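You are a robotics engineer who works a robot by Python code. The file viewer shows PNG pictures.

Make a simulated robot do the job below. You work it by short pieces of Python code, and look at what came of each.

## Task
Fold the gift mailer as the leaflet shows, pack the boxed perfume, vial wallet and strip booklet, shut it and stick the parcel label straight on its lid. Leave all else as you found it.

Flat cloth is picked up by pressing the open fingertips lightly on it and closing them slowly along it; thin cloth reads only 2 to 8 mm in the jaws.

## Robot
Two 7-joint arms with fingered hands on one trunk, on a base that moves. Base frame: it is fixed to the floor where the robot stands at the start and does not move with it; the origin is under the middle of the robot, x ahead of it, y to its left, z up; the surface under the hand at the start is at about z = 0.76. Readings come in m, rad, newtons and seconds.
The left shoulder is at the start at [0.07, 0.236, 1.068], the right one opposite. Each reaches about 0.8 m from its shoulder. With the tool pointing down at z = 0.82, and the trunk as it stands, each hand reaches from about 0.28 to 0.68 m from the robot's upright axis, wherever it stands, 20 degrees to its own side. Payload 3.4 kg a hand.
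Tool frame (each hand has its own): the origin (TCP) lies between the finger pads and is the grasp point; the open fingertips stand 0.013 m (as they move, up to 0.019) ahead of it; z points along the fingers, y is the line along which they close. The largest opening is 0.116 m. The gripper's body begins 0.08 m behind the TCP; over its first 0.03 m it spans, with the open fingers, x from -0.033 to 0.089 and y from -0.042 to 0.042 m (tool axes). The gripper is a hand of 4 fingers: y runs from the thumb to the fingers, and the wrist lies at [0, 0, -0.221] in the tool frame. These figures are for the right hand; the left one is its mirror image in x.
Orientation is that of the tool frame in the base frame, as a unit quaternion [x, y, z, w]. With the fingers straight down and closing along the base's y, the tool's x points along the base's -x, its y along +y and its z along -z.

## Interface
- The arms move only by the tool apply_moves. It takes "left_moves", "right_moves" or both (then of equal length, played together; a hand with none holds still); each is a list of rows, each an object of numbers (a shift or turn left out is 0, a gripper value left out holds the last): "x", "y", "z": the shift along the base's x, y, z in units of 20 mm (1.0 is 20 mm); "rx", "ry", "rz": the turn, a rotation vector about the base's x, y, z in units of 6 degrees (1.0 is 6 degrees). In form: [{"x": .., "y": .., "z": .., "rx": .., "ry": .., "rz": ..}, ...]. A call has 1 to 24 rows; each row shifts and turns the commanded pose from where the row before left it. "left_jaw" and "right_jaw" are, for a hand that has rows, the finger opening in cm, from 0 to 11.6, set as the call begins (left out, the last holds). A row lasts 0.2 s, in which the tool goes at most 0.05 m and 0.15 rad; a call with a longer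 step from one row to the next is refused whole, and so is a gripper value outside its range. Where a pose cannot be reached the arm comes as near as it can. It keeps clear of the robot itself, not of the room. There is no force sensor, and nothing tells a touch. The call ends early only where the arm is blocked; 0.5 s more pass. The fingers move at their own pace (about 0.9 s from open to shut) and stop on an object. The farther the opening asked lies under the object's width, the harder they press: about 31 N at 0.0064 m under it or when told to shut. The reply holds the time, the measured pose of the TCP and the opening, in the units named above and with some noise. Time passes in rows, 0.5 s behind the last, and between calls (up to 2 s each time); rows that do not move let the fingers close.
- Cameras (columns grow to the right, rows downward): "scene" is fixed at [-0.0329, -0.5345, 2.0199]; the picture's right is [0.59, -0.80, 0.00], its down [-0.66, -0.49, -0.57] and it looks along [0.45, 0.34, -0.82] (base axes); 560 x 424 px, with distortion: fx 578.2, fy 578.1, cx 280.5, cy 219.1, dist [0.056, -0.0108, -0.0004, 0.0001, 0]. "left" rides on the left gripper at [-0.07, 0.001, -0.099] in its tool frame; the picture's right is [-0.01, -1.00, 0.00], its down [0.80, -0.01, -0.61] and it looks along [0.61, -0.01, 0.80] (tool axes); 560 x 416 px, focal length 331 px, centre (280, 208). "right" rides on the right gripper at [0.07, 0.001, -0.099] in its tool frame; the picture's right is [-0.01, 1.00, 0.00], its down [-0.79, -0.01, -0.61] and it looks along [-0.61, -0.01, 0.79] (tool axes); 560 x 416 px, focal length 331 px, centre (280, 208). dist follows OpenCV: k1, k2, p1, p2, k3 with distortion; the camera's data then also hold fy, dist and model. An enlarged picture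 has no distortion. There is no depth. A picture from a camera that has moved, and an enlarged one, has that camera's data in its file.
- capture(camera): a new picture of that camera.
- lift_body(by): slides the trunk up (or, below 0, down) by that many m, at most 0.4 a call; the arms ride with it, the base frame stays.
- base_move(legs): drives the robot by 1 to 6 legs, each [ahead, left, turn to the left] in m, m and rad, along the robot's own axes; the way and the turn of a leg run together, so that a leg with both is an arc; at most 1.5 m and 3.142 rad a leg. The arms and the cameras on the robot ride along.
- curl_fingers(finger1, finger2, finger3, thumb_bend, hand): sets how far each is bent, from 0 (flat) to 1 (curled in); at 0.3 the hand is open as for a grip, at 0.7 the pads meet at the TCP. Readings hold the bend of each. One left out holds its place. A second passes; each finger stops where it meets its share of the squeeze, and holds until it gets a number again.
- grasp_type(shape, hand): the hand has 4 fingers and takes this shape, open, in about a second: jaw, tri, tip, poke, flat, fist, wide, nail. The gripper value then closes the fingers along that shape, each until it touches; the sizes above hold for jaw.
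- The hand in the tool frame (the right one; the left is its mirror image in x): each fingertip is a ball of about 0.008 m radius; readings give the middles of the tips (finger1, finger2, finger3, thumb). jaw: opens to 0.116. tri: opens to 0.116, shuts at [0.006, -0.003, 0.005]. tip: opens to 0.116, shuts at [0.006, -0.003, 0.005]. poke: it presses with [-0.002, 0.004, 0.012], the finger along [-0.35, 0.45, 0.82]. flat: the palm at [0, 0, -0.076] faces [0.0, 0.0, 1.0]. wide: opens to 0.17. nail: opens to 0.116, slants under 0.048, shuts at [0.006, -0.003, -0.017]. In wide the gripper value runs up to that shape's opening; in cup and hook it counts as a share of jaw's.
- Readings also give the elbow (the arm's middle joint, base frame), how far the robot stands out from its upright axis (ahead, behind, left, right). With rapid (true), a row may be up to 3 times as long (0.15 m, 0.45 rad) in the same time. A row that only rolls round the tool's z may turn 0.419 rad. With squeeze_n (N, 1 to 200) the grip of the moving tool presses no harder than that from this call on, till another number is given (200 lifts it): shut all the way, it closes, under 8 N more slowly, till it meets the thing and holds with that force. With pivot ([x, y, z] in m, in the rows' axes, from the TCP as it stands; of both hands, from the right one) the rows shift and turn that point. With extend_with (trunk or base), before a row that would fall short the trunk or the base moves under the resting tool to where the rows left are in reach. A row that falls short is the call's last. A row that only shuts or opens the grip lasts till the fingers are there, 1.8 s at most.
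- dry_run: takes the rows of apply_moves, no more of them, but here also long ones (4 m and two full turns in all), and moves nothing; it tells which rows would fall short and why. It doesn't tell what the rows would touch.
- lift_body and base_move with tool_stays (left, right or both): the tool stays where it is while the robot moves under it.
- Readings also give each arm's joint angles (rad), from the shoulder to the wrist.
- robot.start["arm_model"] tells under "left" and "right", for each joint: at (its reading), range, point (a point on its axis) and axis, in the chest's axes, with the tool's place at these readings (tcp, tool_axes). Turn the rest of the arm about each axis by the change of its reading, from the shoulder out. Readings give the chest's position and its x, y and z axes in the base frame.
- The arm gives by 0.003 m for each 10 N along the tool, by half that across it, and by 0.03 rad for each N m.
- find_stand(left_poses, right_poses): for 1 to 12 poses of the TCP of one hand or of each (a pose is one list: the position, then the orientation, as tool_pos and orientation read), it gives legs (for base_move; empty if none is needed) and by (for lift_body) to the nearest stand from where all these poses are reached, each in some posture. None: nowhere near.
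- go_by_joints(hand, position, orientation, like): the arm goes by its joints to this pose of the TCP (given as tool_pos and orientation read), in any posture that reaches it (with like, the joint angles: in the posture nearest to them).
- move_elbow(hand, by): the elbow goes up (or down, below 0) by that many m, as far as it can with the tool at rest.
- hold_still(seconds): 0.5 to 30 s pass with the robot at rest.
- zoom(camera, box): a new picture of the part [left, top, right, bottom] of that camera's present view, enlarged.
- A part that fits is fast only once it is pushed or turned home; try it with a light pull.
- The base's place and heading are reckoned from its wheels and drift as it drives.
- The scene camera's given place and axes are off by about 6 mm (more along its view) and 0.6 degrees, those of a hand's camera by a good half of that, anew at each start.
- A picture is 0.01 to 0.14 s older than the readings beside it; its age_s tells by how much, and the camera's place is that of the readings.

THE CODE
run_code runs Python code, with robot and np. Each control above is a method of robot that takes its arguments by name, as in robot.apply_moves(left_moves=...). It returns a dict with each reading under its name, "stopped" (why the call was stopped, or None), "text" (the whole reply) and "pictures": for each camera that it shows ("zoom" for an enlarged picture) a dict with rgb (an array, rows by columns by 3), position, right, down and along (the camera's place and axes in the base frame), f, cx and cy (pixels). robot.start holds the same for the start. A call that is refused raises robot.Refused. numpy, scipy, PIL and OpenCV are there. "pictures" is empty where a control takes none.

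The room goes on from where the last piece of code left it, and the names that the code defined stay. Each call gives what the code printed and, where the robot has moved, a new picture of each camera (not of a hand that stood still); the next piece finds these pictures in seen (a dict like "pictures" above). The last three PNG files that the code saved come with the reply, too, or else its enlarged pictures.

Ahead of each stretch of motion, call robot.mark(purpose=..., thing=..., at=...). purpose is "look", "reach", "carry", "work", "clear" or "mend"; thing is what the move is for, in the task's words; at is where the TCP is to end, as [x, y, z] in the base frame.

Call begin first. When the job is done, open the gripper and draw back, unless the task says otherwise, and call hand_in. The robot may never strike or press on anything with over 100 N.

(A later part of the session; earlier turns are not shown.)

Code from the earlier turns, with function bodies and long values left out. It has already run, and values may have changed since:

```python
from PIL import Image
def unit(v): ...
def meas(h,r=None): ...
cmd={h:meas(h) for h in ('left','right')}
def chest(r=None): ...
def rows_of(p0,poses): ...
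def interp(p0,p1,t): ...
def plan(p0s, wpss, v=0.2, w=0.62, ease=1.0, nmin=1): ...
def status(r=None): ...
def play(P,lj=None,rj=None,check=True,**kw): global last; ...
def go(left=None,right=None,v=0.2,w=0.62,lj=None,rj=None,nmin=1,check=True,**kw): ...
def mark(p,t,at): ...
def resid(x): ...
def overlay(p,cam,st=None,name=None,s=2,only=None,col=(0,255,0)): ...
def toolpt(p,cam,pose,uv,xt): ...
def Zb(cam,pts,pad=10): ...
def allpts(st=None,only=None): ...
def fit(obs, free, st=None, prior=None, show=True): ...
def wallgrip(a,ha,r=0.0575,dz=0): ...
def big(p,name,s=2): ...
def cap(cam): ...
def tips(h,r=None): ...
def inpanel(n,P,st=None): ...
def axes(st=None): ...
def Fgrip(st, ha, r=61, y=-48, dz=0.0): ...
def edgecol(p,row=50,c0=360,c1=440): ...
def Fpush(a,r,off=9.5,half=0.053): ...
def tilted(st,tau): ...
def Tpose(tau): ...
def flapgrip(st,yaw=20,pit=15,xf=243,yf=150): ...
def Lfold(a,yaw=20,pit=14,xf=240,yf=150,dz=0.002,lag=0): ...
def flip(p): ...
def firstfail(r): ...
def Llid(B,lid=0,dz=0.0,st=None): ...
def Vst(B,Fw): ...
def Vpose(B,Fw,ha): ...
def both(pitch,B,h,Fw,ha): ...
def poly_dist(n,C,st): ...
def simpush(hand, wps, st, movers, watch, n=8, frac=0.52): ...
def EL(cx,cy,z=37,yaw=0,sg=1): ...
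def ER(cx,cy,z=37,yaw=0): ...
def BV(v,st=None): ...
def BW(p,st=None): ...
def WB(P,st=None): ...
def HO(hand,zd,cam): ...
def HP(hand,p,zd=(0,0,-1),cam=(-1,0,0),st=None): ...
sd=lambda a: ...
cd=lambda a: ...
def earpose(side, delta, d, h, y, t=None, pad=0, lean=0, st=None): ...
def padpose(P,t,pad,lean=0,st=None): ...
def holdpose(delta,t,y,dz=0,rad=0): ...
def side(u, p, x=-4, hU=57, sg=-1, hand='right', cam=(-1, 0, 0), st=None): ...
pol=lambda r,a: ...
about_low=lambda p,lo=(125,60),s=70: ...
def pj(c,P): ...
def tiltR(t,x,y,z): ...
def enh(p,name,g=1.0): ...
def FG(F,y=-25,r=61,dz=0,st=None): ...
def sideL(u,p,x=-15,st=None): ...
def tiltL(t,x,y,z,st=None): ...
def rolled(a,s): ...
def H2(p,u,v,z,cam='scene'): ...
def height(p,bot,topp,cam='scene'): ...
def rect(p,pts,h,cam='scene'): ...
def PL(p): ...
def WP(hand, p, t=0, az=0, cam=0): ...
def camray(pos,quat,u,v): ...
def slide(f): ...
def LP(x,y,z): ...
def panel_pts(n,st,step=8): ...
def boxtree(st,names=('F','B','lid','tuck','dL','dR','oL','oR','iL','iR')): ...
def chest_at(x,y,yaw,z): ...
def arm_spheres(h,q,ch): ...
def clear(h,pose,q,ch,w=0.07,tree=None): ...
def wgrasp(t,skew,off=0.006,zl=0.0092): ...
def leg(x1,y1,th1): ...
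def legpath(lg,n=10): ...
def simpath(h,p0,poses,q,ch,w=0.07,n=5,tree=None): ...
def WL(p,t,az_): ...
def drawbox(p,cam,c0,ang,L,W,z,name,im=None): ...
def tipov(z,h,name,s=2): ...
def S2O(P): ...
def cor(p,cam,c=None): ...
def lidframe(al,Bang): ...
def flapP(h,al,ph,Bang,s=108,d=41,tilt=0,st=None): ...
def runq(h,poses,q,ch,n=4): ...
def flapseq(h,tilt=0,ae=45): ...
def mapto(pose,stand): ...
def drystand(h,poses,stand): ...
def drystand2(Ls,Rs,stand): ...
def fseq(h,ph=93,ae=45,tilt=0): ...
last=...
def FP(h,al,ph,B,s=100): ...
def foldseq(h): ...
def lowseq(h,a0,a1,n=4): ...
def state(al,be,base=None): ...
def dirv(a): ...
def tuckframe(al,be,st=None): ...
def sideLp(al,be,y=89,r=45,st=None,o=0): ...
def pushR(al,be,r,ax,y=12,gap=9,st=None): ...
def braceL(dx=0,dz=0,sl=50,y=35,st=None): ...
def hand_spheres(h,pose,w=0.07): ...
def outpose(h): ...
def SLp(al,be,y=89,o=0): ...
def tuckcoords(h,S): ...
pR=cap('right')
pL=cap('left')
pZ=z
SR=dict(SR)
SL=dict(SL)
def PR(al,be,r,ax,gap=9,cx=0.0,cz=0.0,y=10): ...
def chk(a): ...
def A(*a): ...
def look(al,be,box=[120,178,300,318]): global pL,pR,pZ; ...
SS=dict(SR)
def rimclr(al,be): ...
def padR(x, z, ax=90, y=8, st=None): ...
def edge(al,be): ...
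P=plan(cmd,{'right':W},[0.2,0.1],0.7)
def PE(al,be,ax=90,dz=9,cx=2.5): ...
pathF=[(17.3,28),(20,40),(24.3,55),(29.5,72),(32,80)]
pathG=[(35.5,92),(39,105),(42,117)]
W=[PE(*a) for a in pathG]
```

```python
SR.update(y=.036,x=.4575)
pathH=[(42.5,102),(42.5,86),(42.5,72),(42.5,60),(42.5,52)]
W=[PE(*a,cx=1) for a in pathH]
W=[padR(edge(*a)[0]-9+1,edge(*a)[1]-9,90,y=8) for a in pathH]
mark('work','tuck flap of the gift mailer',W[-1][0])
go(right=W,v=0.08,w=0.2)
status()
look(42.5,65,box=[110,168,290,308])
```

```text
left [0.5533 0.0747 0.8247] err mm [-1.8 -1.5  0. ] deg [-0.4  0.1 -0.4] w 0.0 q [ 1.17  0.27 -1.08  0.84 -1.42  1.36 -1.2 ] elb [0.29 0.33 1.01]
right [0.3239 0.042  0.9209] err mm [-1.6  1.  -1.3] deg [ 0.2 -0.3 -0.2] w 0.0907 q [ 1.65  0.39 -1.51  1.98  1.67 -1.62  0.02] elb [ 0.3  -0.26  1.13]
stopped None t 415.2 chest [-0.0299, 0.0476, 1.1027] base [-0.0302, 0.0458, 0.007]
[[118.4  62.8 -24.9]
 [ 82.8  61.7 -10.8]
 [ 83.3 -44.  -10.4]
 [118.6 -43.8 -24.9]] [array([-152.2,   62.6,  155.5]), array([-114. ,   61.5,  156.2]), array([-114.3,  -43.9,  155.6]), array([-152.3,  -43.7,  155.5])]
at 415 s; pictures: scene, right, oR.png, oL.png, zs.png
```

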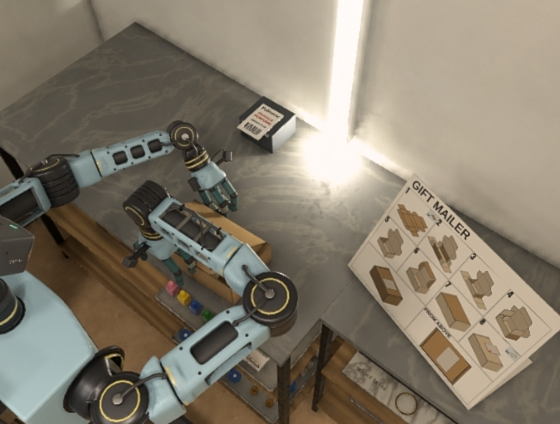

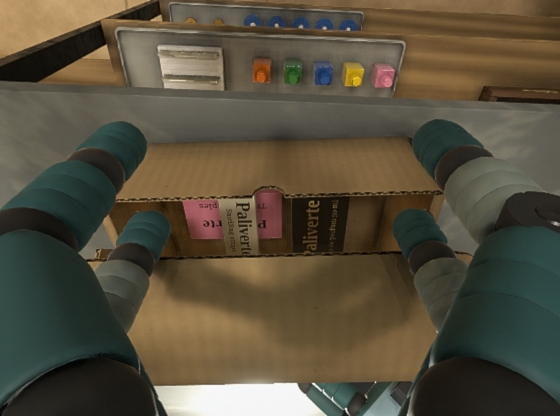

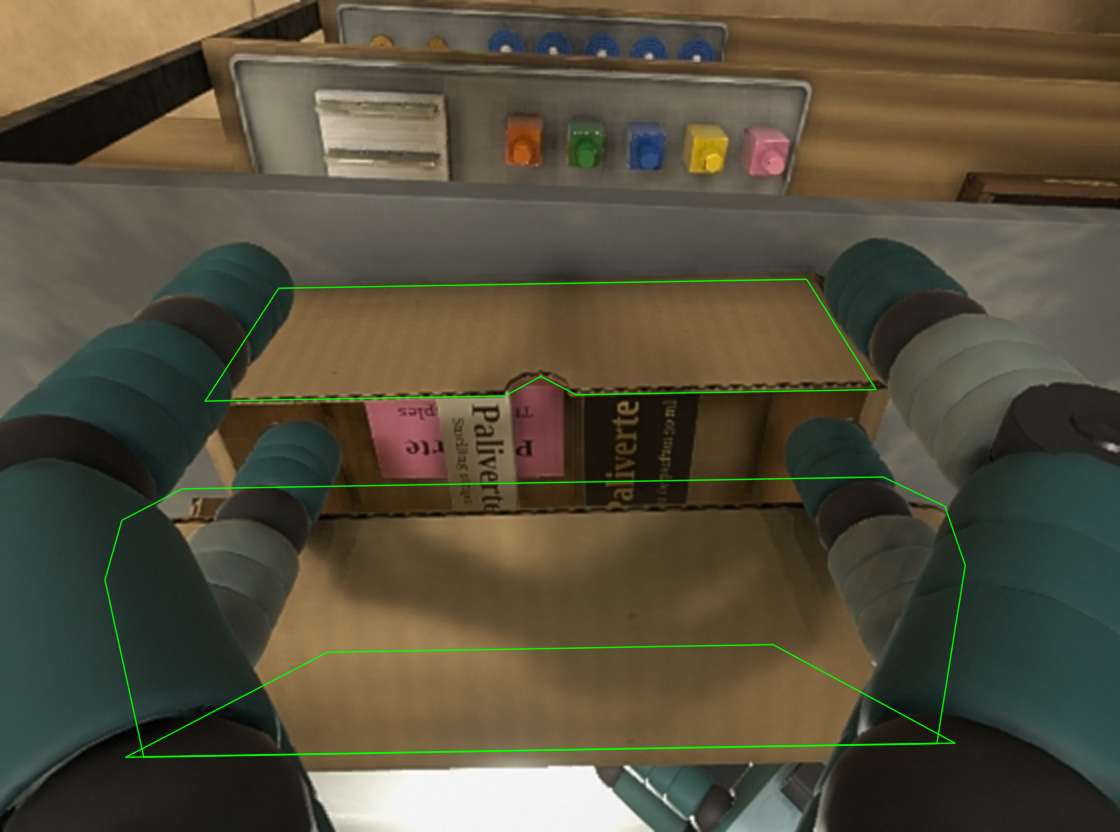

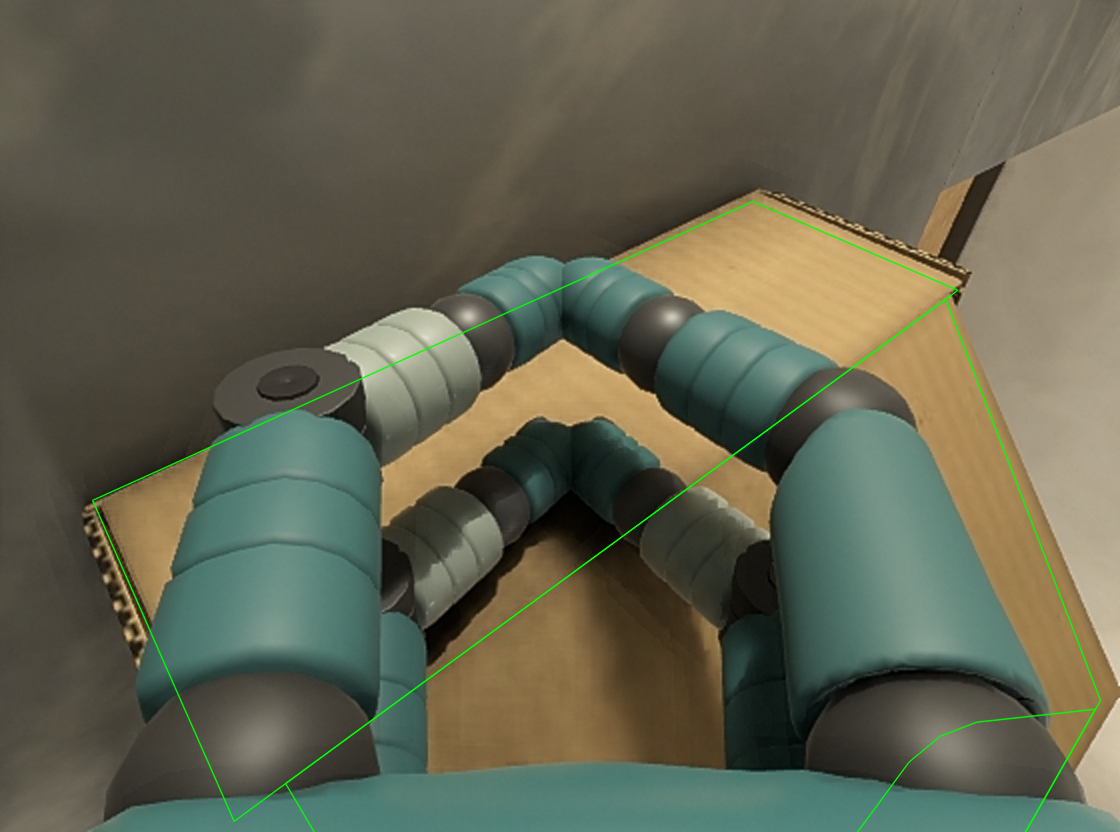

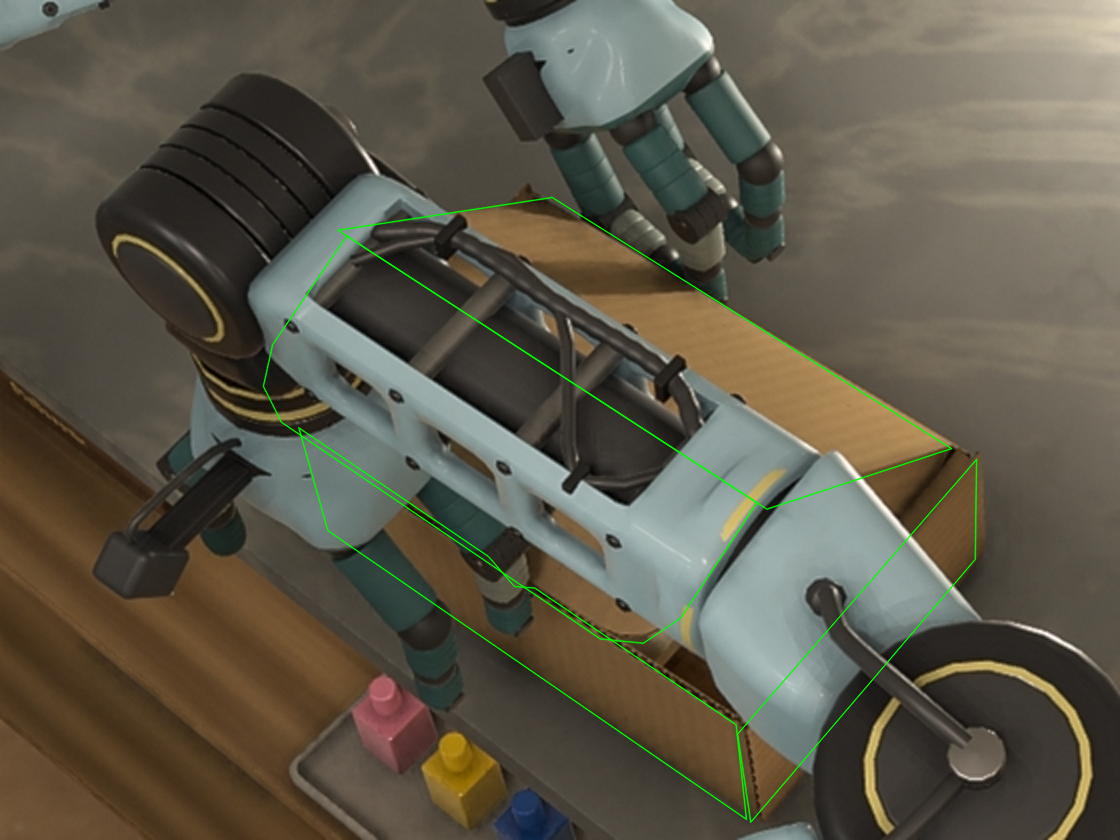

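```python
obsR=[(330,517,'tuck',373.4,-79,373.4,79),(780,507,'tuck',373.4,-79,373.4,79),(350,769,'lid',301,-105.4,301,105.4),(780,762,'lid',301,-105.4,301,105.4),(300,399,'F',-153.4,-113.3,-153.4,113.3),(800,387,'F',-153.4,-113.3,-153.4,113.3),(538,376,'F',-142.5,0),(320,286,'F',-75,-113.3,-75,113.3),(780,276,'F',-75,-113.3,-75,113.3)]
s1=fit([(pR,'right',2,obsR)],['x','y','yaw','lid','tuck'],state(43,65,SR),prior={'x':.002,'y':.003,'yaw':1})
print('alpha',180-s1['B']-s1['lid'])
s3=fit([(pL,'left',2,[(1090,620,'lid',154.1,-105.4,301,-105.4),(1030,490,'lid',154.1,-105.4,301,-105.4),(1118,688,'lid',301,-105.4),(952,298,'lid',154.1,-105.4)])],['x','y','lid'],state(43,65,SL),prior={'x':.002,'y':.002}); print(180-s3['B']-s3['lid'])
overlay(pR,'right',s1,'oR.png',only=['lid','tuck','F'])
print(tuckcoords('right',s1))
```

```text
{'x': (0.4567, 0.0006), 'y': (0.0355, 0.0012), 'yaw': (1.6, 0.4), 'lid': (45.6, 0.4), 'tuck': (61.1, 2.3)}
res mm [0.1 0.1 0.2 0.2 0.1 0.3 0.5 0.4 0.3]
alpha 44.098782486940486
{'x': (0.454, 0.0016), 'y': (0.0349, 0.0026), 'lid': (45.7, 0.7)}
res mm [0.6 0.8 2.3 1. ]
44.03047181976887
[[122.7  64.2 -11.1]
 [ 85.9  62.8  -0.5]
 [ 87.  -42.9  -0.3]
 [123.4 -42.5 -11.3]]
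at 415 s; pictures: oR.png
```

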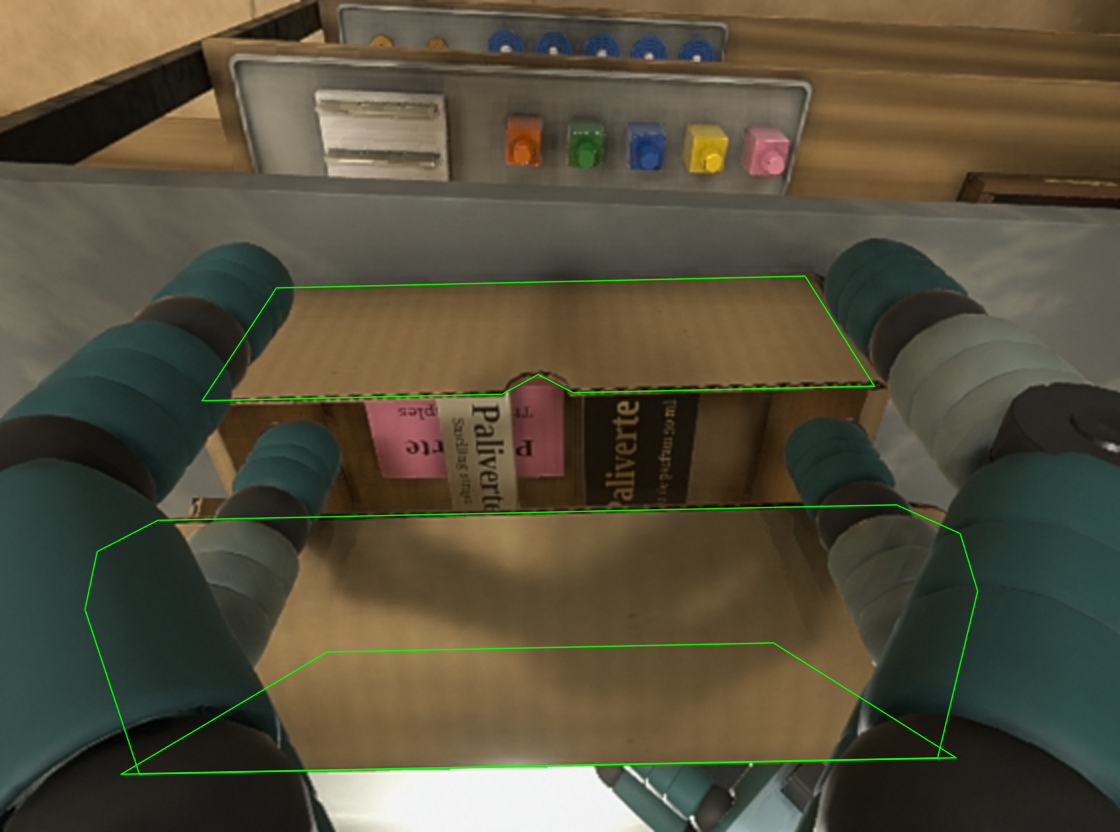

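```python
SR.update(x=.457,y=.0355,yaw=1.5)
def PF(al,be,r,ax=90,gap=9.5,cx=1.8,cz=1.0):
    T,t,no=tuckframe(al,be,SR); C=T+r*t+gap*no; return padR(C[0]+cx,C[2]+cz,ax,y=8)
pathI=[(44,61,74,90,14),(44,61,56,90,13),(43.5,68,55.5,90,10.3),(42.5,79,54.5,92,10),(41.5,90,53.5,95,9.8),(40,100,52.5,98,9.5),(38,110,51.5,101,9.5)]
W=[PF(*a) for a in pathI]
for a,w_ in zip(pathI,W): print(a,edge(*a[:2]).round(1),WB(w_[0]+w_[1]@A(-.019,0,.005),SR).round(1))
mark('work','tuck flap of the gift mailer',W[-1][0])
go(right=W,v=[.06,.06,.04,.04,.04,.04,.04],w=0.25)
status()
look(38,110,box=[110,168,290,308])
```

```text
(44, 61, 74, 90, 14) [-100.   159.7] [-103.9    8.   173.6]
(44, 61, 56, 90, 13) [-100.   159.7] [-86.4   8.  177.9]
(43.5, 68, 55.5, 90, 10.3) [-97.6 149.9] [-84.7   8.  167.3]
(42.5, 79, 54.5, 92, 10) [-91.6 135. ] [-81.4   8.  154.7]
(41.5, 90, 53.5, 95, 9.8) [-83.1 121.9] [-76.1   8.  143.6]
(40, 100, 52.5, 98, 9.5) [-73.8 110.6] [-70.3   8.  133.6]
(38, 110, 51.5, 101, 9.5) [-63.2 100.4] [-64.    8.  124.2]
left [0.5533 0.0747 0.8248] err mm [-1.8 -1.5  0.1] deg [-0.4 -0.  -0.3] w 0.0 q [ 1.17  0.26 -1.09  0.83 -1.42  1.35 -1.2 ] elb [0.29 0.33 1.01]
right [0.3722 0.0424 0.8838] err mm [-1.   1.1 -1.8] deg [ 0.3 -0.   0.1] w 0.0906 q [ 1.62  0.39 -1.62  1.97  1.41 -1.52 -0.  ] elb [ 0.3  -0.27  1.12]
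stopped None t 418.0 chest [-0.0299, 0.0468, 1.1043] base [-0.0302, 0.0458, 0.007]
[[ 70.4  62.8 -41.7]
 [ 51.5  61.9  -8.3]
 [ 52.1 -43.9  -8. ]
 [ 70.5 -43.8 -41.3]] [array([-102.2,   62.6,  115.1]), array([-64.8,  61.7, 122.8]), array([-64.6, -43.7, 122.1]), array([-102. ,  -43.7,  115. ])]
at 418 s; pictures: scene, right, oR.png, oL.png, zs.png
```

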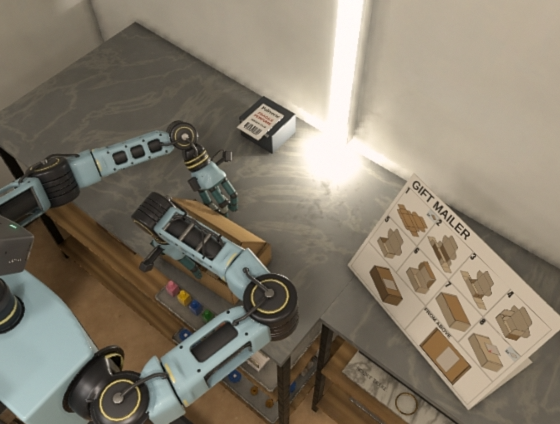

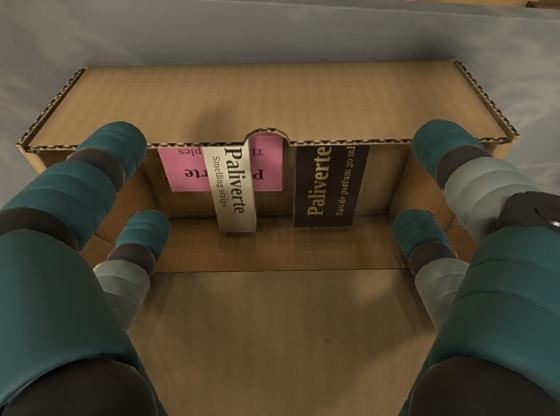

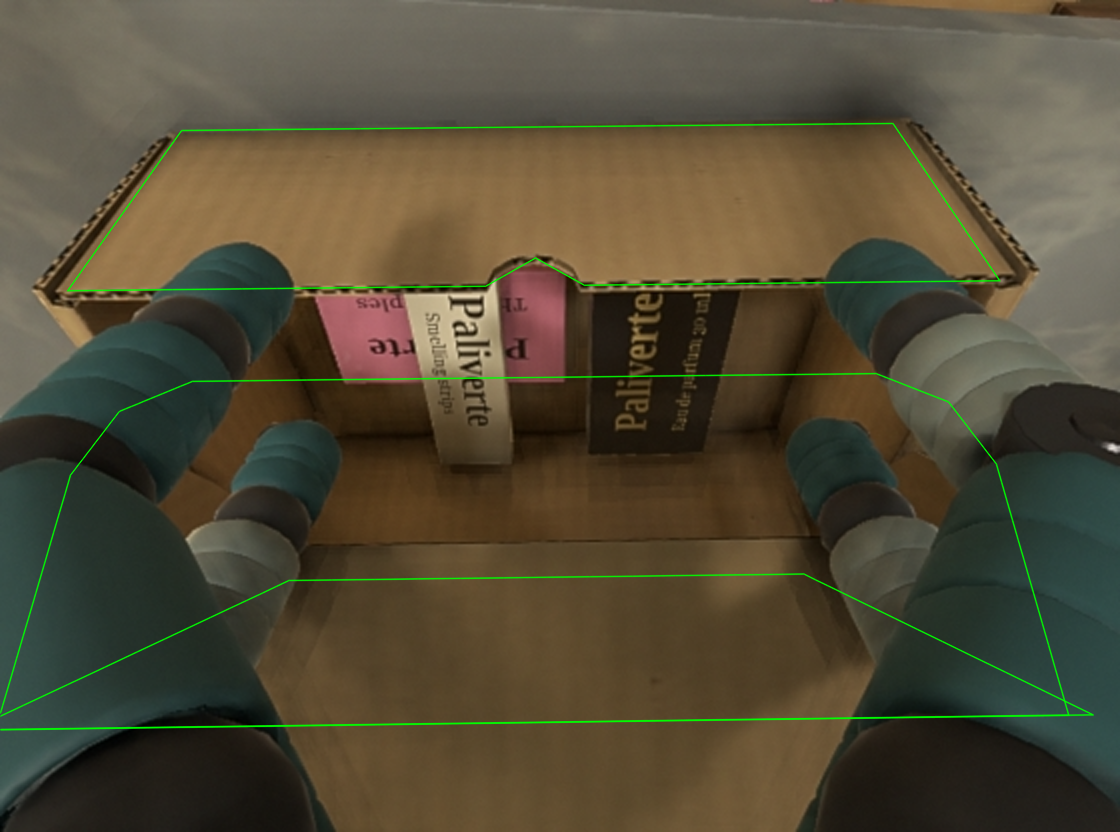

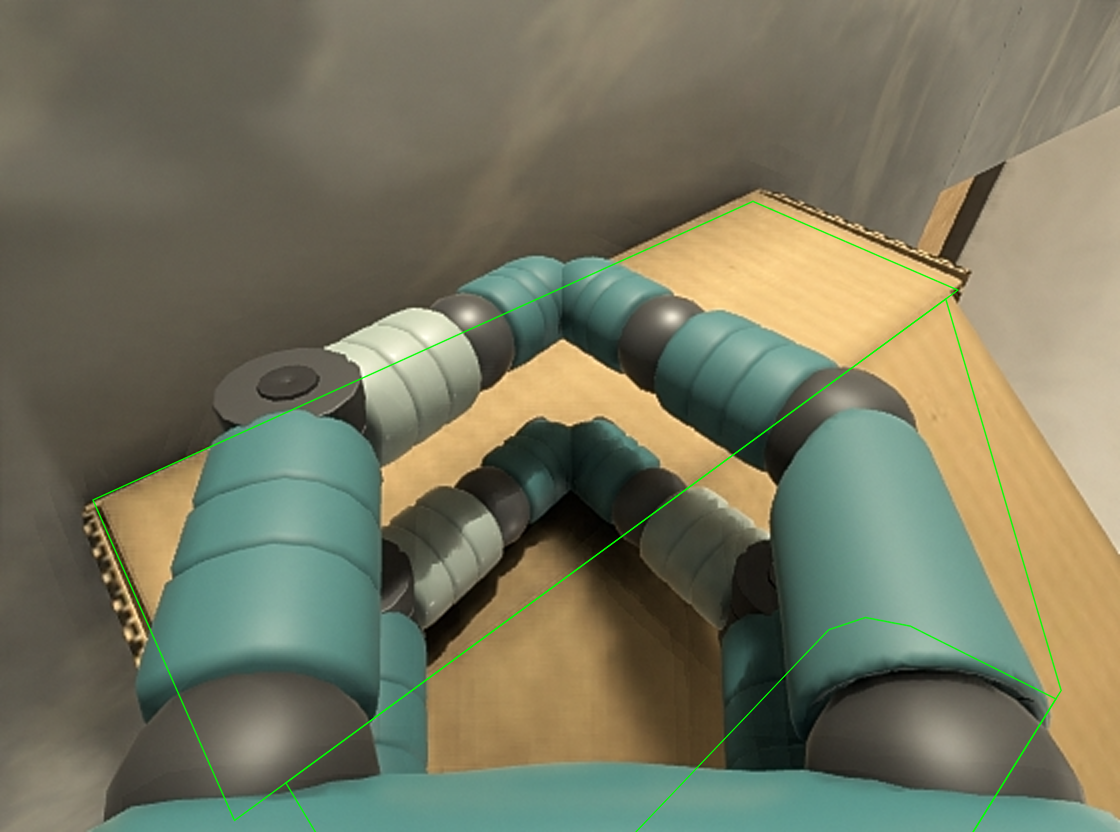

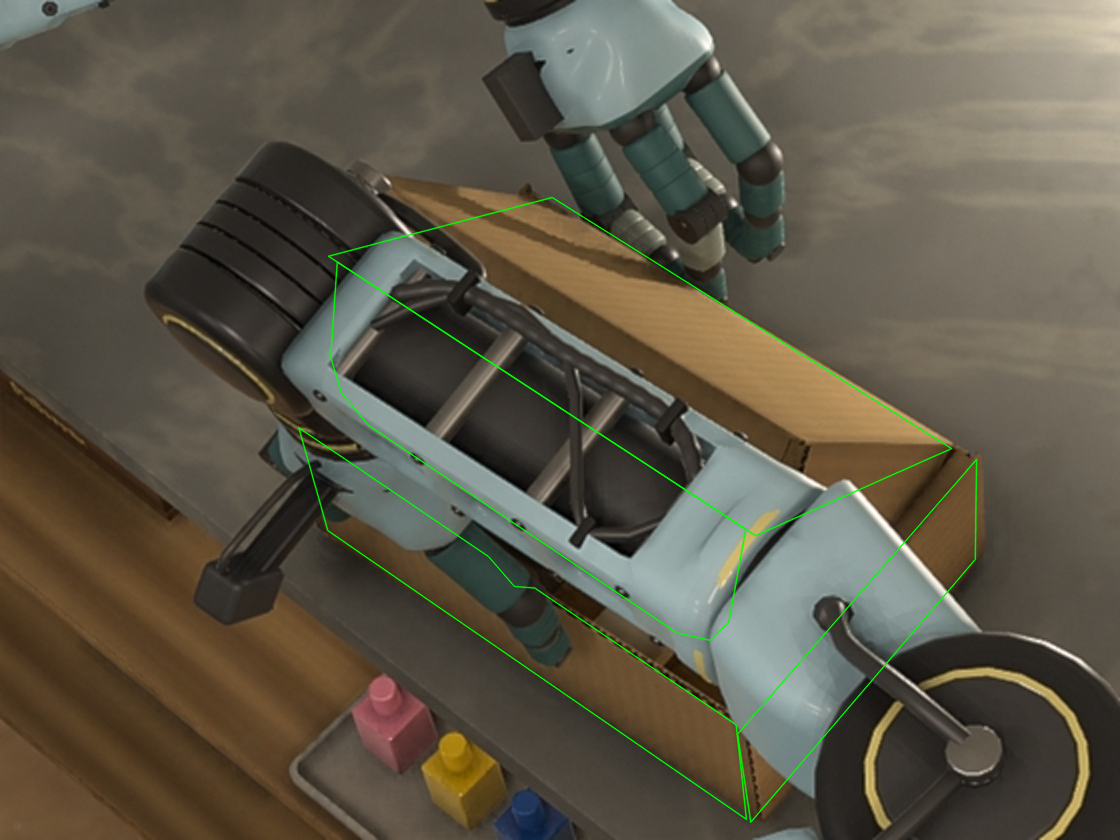

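```python
obsR=[(330,544,'tuck',373.4,-79,373.4,79),(780,538,'tuck',373.4,-79,373.4,79),(350,290,'F',-153.4,-113.3,-153.4,113.3),(780,283,'F',-153.4,-113.3,-153.4,113.3),(536,257,'F',-142.5,0),(320,128,'F',-75,-113.3,-75,113.3),(780,122,'F',-75,-113.3,-75,113.3)]
s3=fit([(pL,'left',2,[(1110,540,'lid',154.1,-105.4,301,-105.4),(1030,412,'lid',154.1,-105.4,301,-105.4),(952,298,'lid',154.1,-105.4)])],['x','y','lid'],state(55,100,SL),prior={'x':.002,'y':.002}); print(180-s3['B']-s3['lid'])
s2=fit([(pZ,'scene',2,[(385,175,'lid',301,105.4),(806,442,'lid',301,-105.4),(952,447,'lid',154.1,-105.4)])],['x','y','lid'],state(55,100,SS),prior={'x':.002,'y':.002}); print(180-s2['B']-s2['lid'])
st0=state(54,100,SR); st0['lid']=s3['lid']
s1=fit([(pR,'right',2,obsR)],['x','y','yaw','lid','tuck'],st0,prior={'x':.002,'y':.003,'yaw':1,'lid':.7})
print('alpha',180-s1['B']-s1['lid'], edge(180-s1['B']-s1['lid'],s1['tuck']))
overlay(pR,'right',s1,'oR.png',only=['lid','tuck','F','dL','dR'])
overlay(pZ,'scene',s2,'zs.png',only=['lid','dR','oR'])
z=robot.zoom(camera='right',box=[0,110,200,310])['pictures']['zoom']; Image.fromarray(z['rgb']).save('zr.png')
```

```text
{'x': (0.4545, 0.0014), 'y': (0.0379, 0.0021), 'lid': (34.6, 1.2)}
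res mm [0.4 0.9 1.1]
55.07523778202787
{'x': (0.4538, 0.0012), 'y': (0.0362, 0.0011), 'lid': (36.0, 0.6)}
res mm [6.  0.2 2. ]
53.72235113673437
{'x': (0.4567, 0.0006), 'y': (0.0357, 0.0013), 'yaw': (1.7, 0.5), 'lid': (35.7, 0.5), 'tuck': (112.3, 33.0)}
res mm [0.4 0.4 0.7 0.3 0.  0.2 0.3]
alpha 54.014248767523206 [-49.6032 136.0821]
at 418 s; pictures: oR.png, zs.png, zr.png
```

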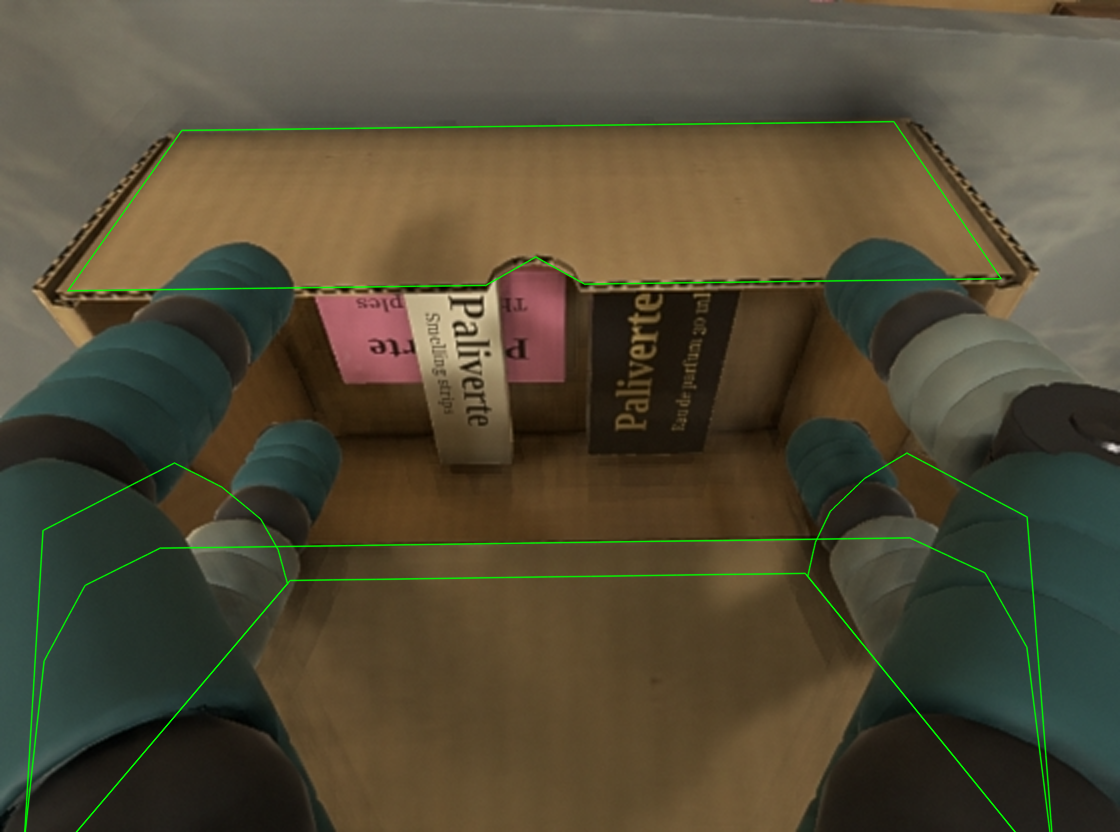

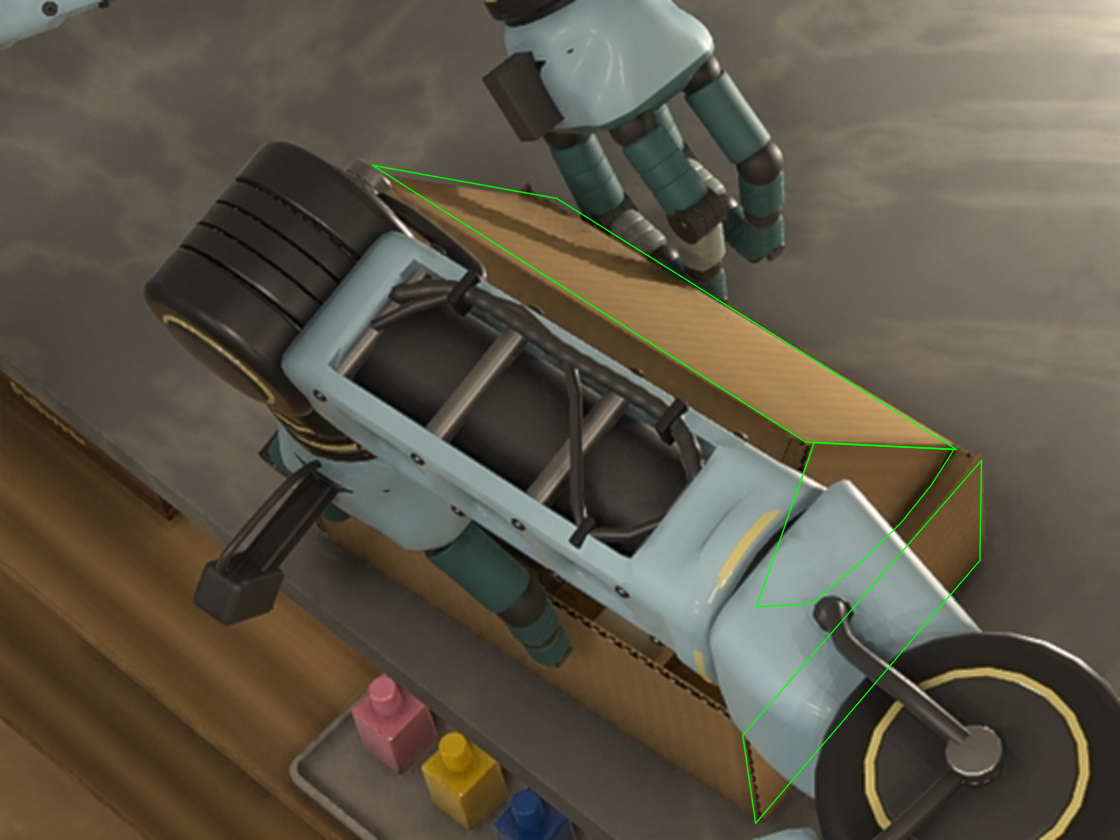

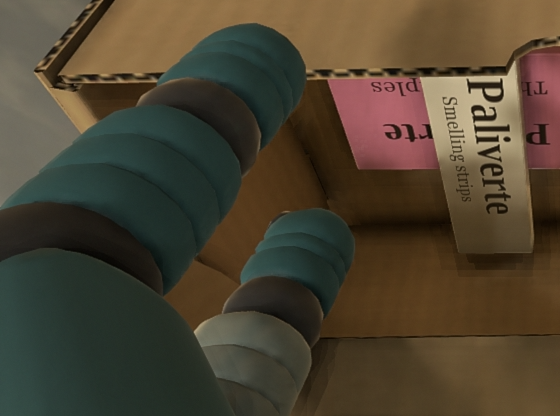

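```python
W=[padR(-61+1,104+1.5,101,y=8),padR(-59.3+1,86+1.5,102,y=8),padR(-59.8+1,72+1.5,103,y=8)]
mark('work','tuck flap of the gift mailer',W[-1][0])
go(right=W,v=[.05,.04,.03],w=0.25)
status()
look(36,119,box=[110,168,290,308])
```

```text
left [0.5533 0.0747 0.8248] err mm [-1.8 -1.5  0.1] deg [-0.4 -0.  -0.3] w 0.0 q [ 1.17  0.26 -1.09  0.83 -1.42  1.35 -1.2 ] elb [0.29 0.33 1.01]
right [0.3772 0.0423 0.8335] err mm [-1.2  0.9 -0.7] deg [ 0.2 -0.1  0.1] w 0.0909 q [ 1.54  0.38 -1.72  1.96  1.25 -1.44  0.03] elb [ 0.3  -0.26  1.09]
stopped None t 420.1 chest [-0.03, 0.0467, 1.1043] base [-0.0302, 0.0458, 0.007]
[[106.9  62.6 -40.2]
 [ 93.4  61.6  -4.4]
 [ 93.8 -44.1  -4.1]
 [106.8 -44.1 -40. ]] [array([-96.9,  62.4,  64. ]), array([-59.8,  61.4,  73.1]), array([-59.6, -44. ,  72.7]), array([-96.6, -43.9,  64.2])]
at 420 s; pictures: scene, right, oR.png, oL.png, zs.png
```

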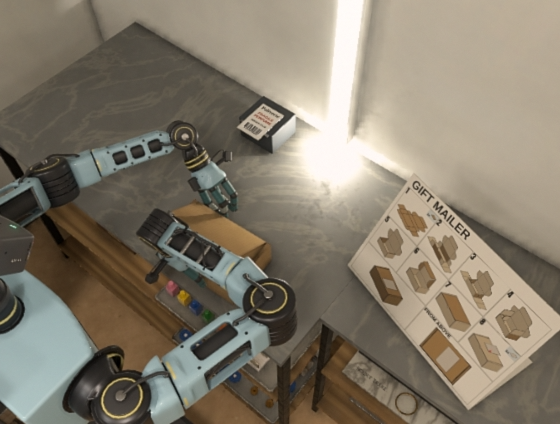

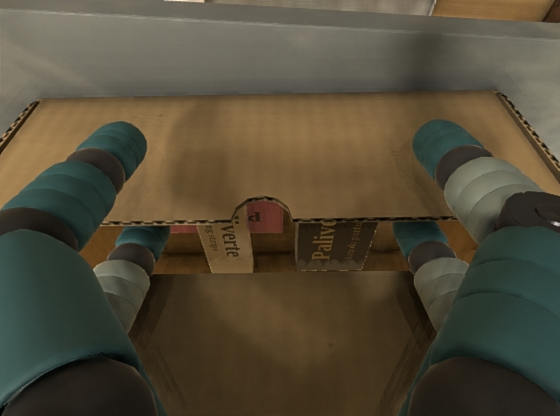

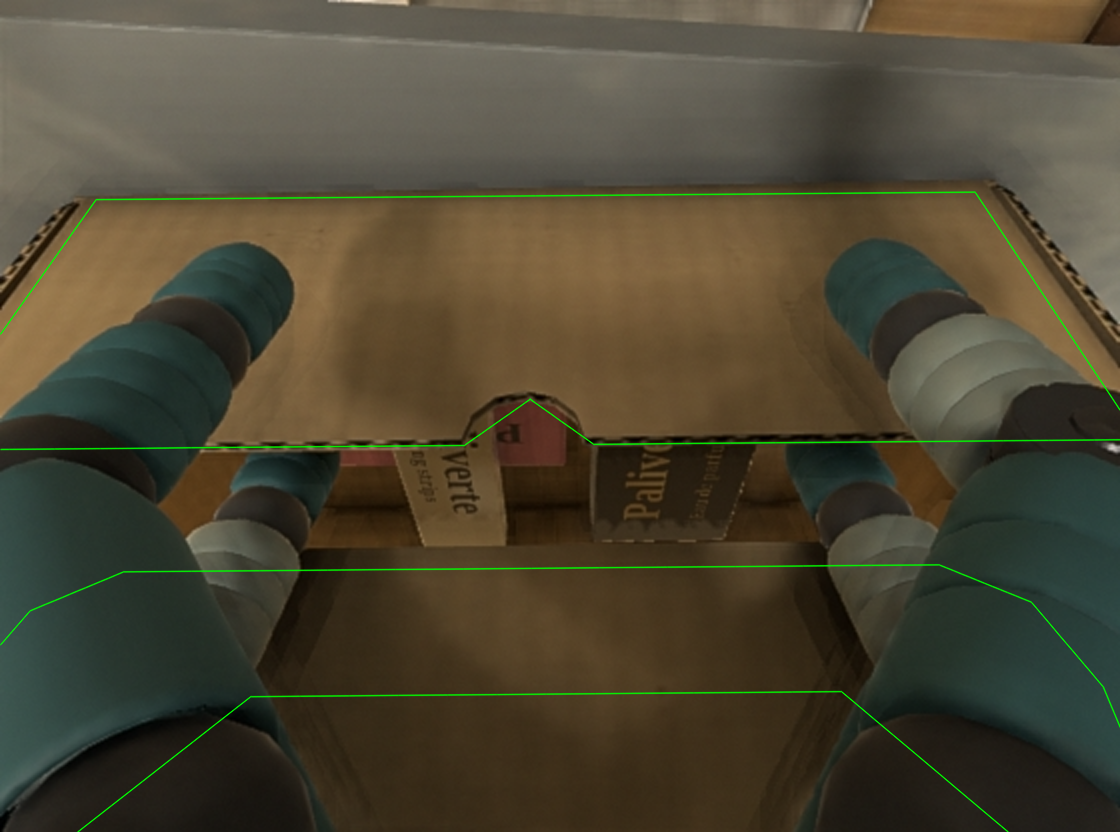

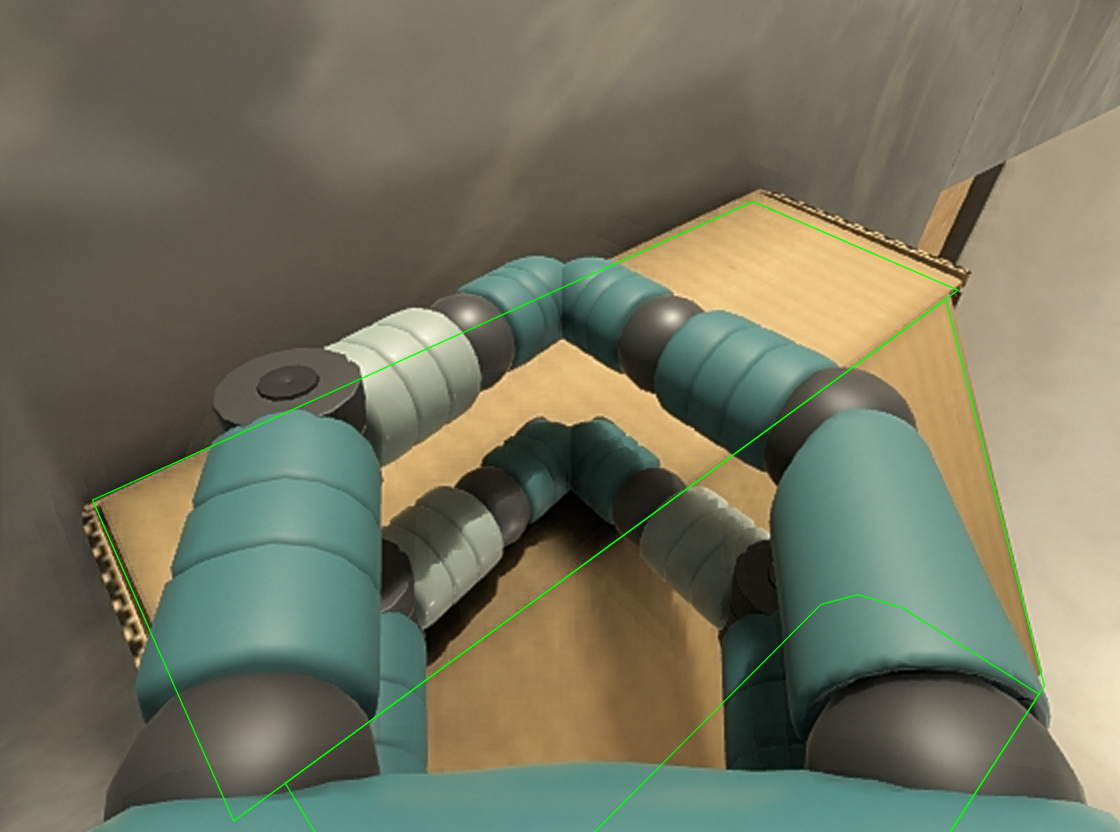

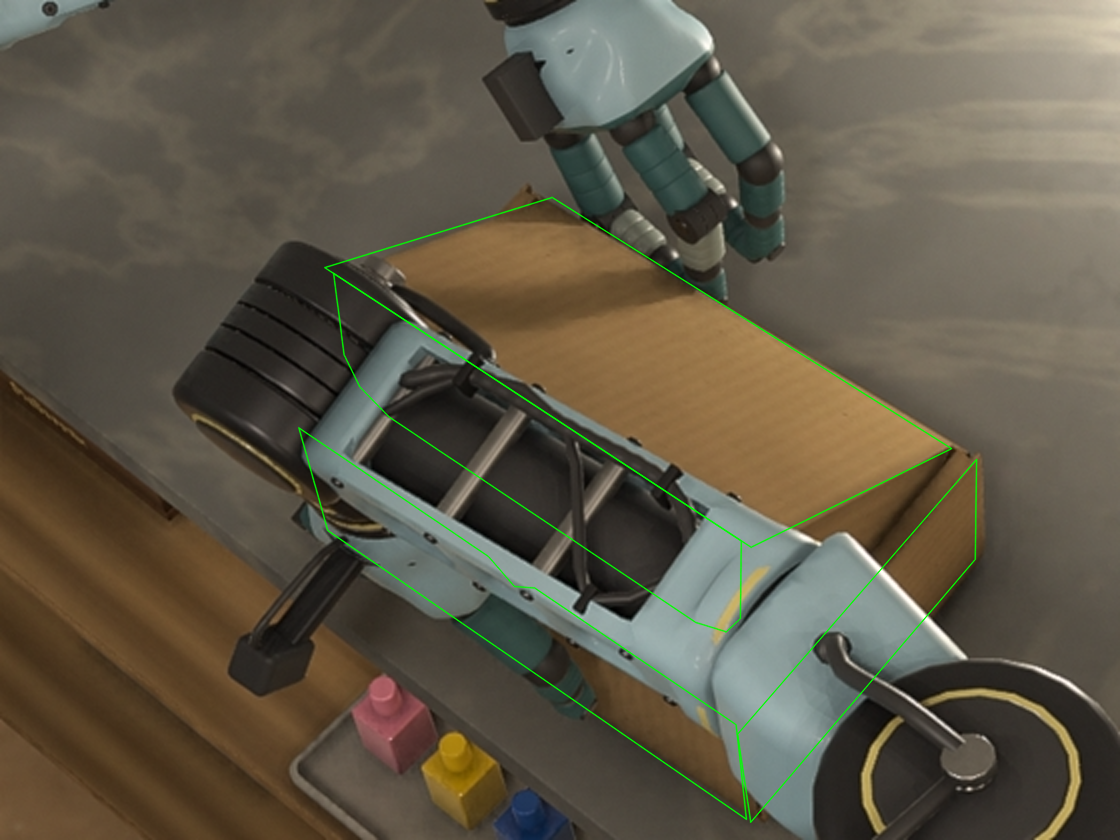

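```python
SL.update(x=.4545,y=.0365,yaw=1.4)
def pressL(al,s,y=50,sl=70,gap=10.5,lean=-0.03,st=None):
    st=st or SL; H,u,n=lidframe(al,st['B']); zd=unit(A(lean,-cd(sl),-sd(sl))); R=HO('left',zd,(1,0,0))
    tip=H+s*u-gap*n+A(0,y,0); return HP('left',tip-R@A(19,0,5),zd,(1,0,0),st)
print([np.round(WB(p,SL),1) for p in tips('left')])
l1=braceL(5,30,54,38,SL); l1=(cmd['left'][0]+A(0.006,0.003,0.036),interp(cmd['left'],pressL(35,100),0.25)[1])
l2=pressL(35,45,y=45,sl=63,gap=30,lean=-0.06); l3=pressL(35,100,gap=18); l4=pressL(24,102)
WL=[l1,l2,l3,l4]
BOX=boxtree(state(35,119,SL))
qL=simpath('left',cmd['left'],WL+[pressL(0,112,lean=0.04)],np.array(last['left_joint angles']),chest(),0.0)
P=plan(cmd,{'left':WL},[.08,.13,.13,.04],0.5)
print(robot.dry_run(left_moves=rows_of(cmd['left'],P['left']))['text'][:300])
Rw=meas('right'); wr=Rw[0]-0.221*Rw[1][:,2]
for p in (l3,l4,pressL(0,112,lean=0.04)):
    wl=p[0]-0.221*p[1][:,2]; pl=p[0]-0.1*p[1][:,2]; print(np.round(wl,3),np.round(wr,3),np.linalg.norm(wl-wr).round(3),WB(pl,SL).round(0),WB(Rw[0]-0.1*Rw[1][:,2],SR).round(0))
```

```text
[array([118.1,  36.8,  56. ]), array([80. , 38. , 59.3]), array([80.5, 30.9, 65.5]), array([118.4,  30.2,  61.6])]
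[0.561 0.079 0.861] err 0.000 [ 1.26  0.26 -1.12  0.85 -1.47  1.41 -1.11] {'leaf': 0.314, 'box': 0.001, 'wall': 0.321, 'table': 0.054} [0.3  0.33 1.03]
[0.528 0.085 0.893] err 0.000 [ 1.3   0.38 -1.16  1.18 -1.53  1.47 -0.84] {'leaf': 0.328, 'box': 0.013, 'wall': 0.328, 'table': 0.09} [0.29 0.36 1.05]
[0.475 0.089 0.916] err 0.000 [ 1.34  0.49 -1.19  1.51 -1.58  1.54 -0.58] {'leaf': 0.352, 'box': 0.009, 'wall': 0.368, 'table': 0.122} [0.28 0.39 1.06]
[0.458 0.088 0.895] err 0.000 [ 1.29  0.53 -1.21  1.6  -1.61  1.5  -0.54] {'leaf': 0.374, 'box': -0.004, 'wall': 0.415, 'table': 0.119} [0.28 0.4  1.04]
[0.435 0.088 0.855] err 0.000 [ 1.2   0.61 -1.26  1.78 -1.73  1.39 -0.45] {'leaf': 0.373, 'box': -0.01, 'wall': 0.435, 'table': 0.08} [0.26 0.42 1.03]
every row is in reach
left fingertips at the last pose, as now bent (base frame): [[0.476, 0.092, 0.888], [0.439, 0.09, 0.89], [0.439, 0.081, 0.893], [0.477, 0.084, 0.892]]
[0.48  0.164 1.123] [0.327 0.04  1.049] 0.211 [ 25.  86. 249.] [-102.    9.  171.]
[0.463 0.164 1.102] [0.327 0.04  1.049] 0.191 [  8.  86. 228.] [-102.    9.  171.]
[0.424 0.163 1.063] [0.327 0.04  1.049] 0.157 [-23.  86. 189.] [-102.    9.  171.]
at 420 s; pictures: scene
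```

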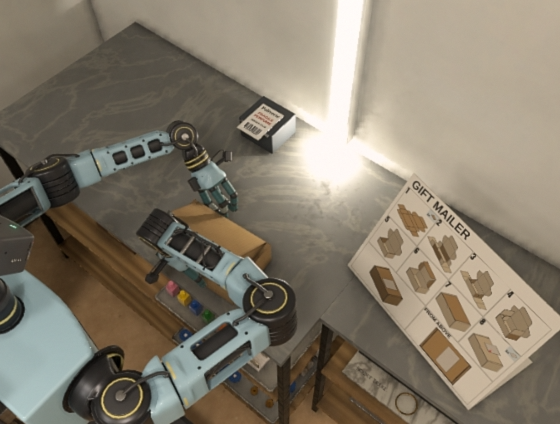

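```python
SLt=dict(SL); SLt['x']=.4515
l2=pressL(35,45,y=45,sl=63,gap=28,lean=-0.06,st=SLt); l3=pressL(35,100,gap=18,st=SLt); l4=pressL(29,101,st=SLt); l5=pressL(23,102,st=SLt)
mark('reach','lid of the gift mailer',l3[0])
go(left=[l1,l2,l3],v=[.08,.13,.13],w=0.5)
mark('work','lid of the gift mailer',l5[0])
go(left=[l4,l5],v=0.035,w=0.5)
status()
look(23,121,box=[110,168,290,308])
```

```text
left [0.4547 0.0869 0.8945] err mm [ 0.5 -1.2  1.4] deg [-0.3  0.3  0. ] w 0.0 q [ 1.31  0.54 -1.22  1.63 -1.59  1.5  -0.52] elb [0.28 0.4  1.05]
right [0.3773 0.0413 0.8335] err mm [-1.1 -0.1 -0.7] deg [0.  0.1 0.2] w 0.0901 q [ 1.55  0.38 -1.7   1.96  1.27 -1.45  0.02] elb [ 0.3  -0.26  1.09]
stopped None t 424.0 chest [-0.0303, 0.0483, 1.0993] base [-0.0302, 0.0458, 0.007]
[[ 66.5  61.5 -46.3]
 [ 61.9  60.2  -8.4]
 [ 63.1 -45.1  -7.9]
 [ 66.2 -45.1 -45.8]] [array([-97. ,  61.3,  64. ]), array([-60.1,  60.1,  73.8]), array([-59.5, -44.9,  72.7]), array([-96.5, -45. ,  64.3])]
at 424 s; pictures: scene, left, oR.png, oL.png, zs.png
```

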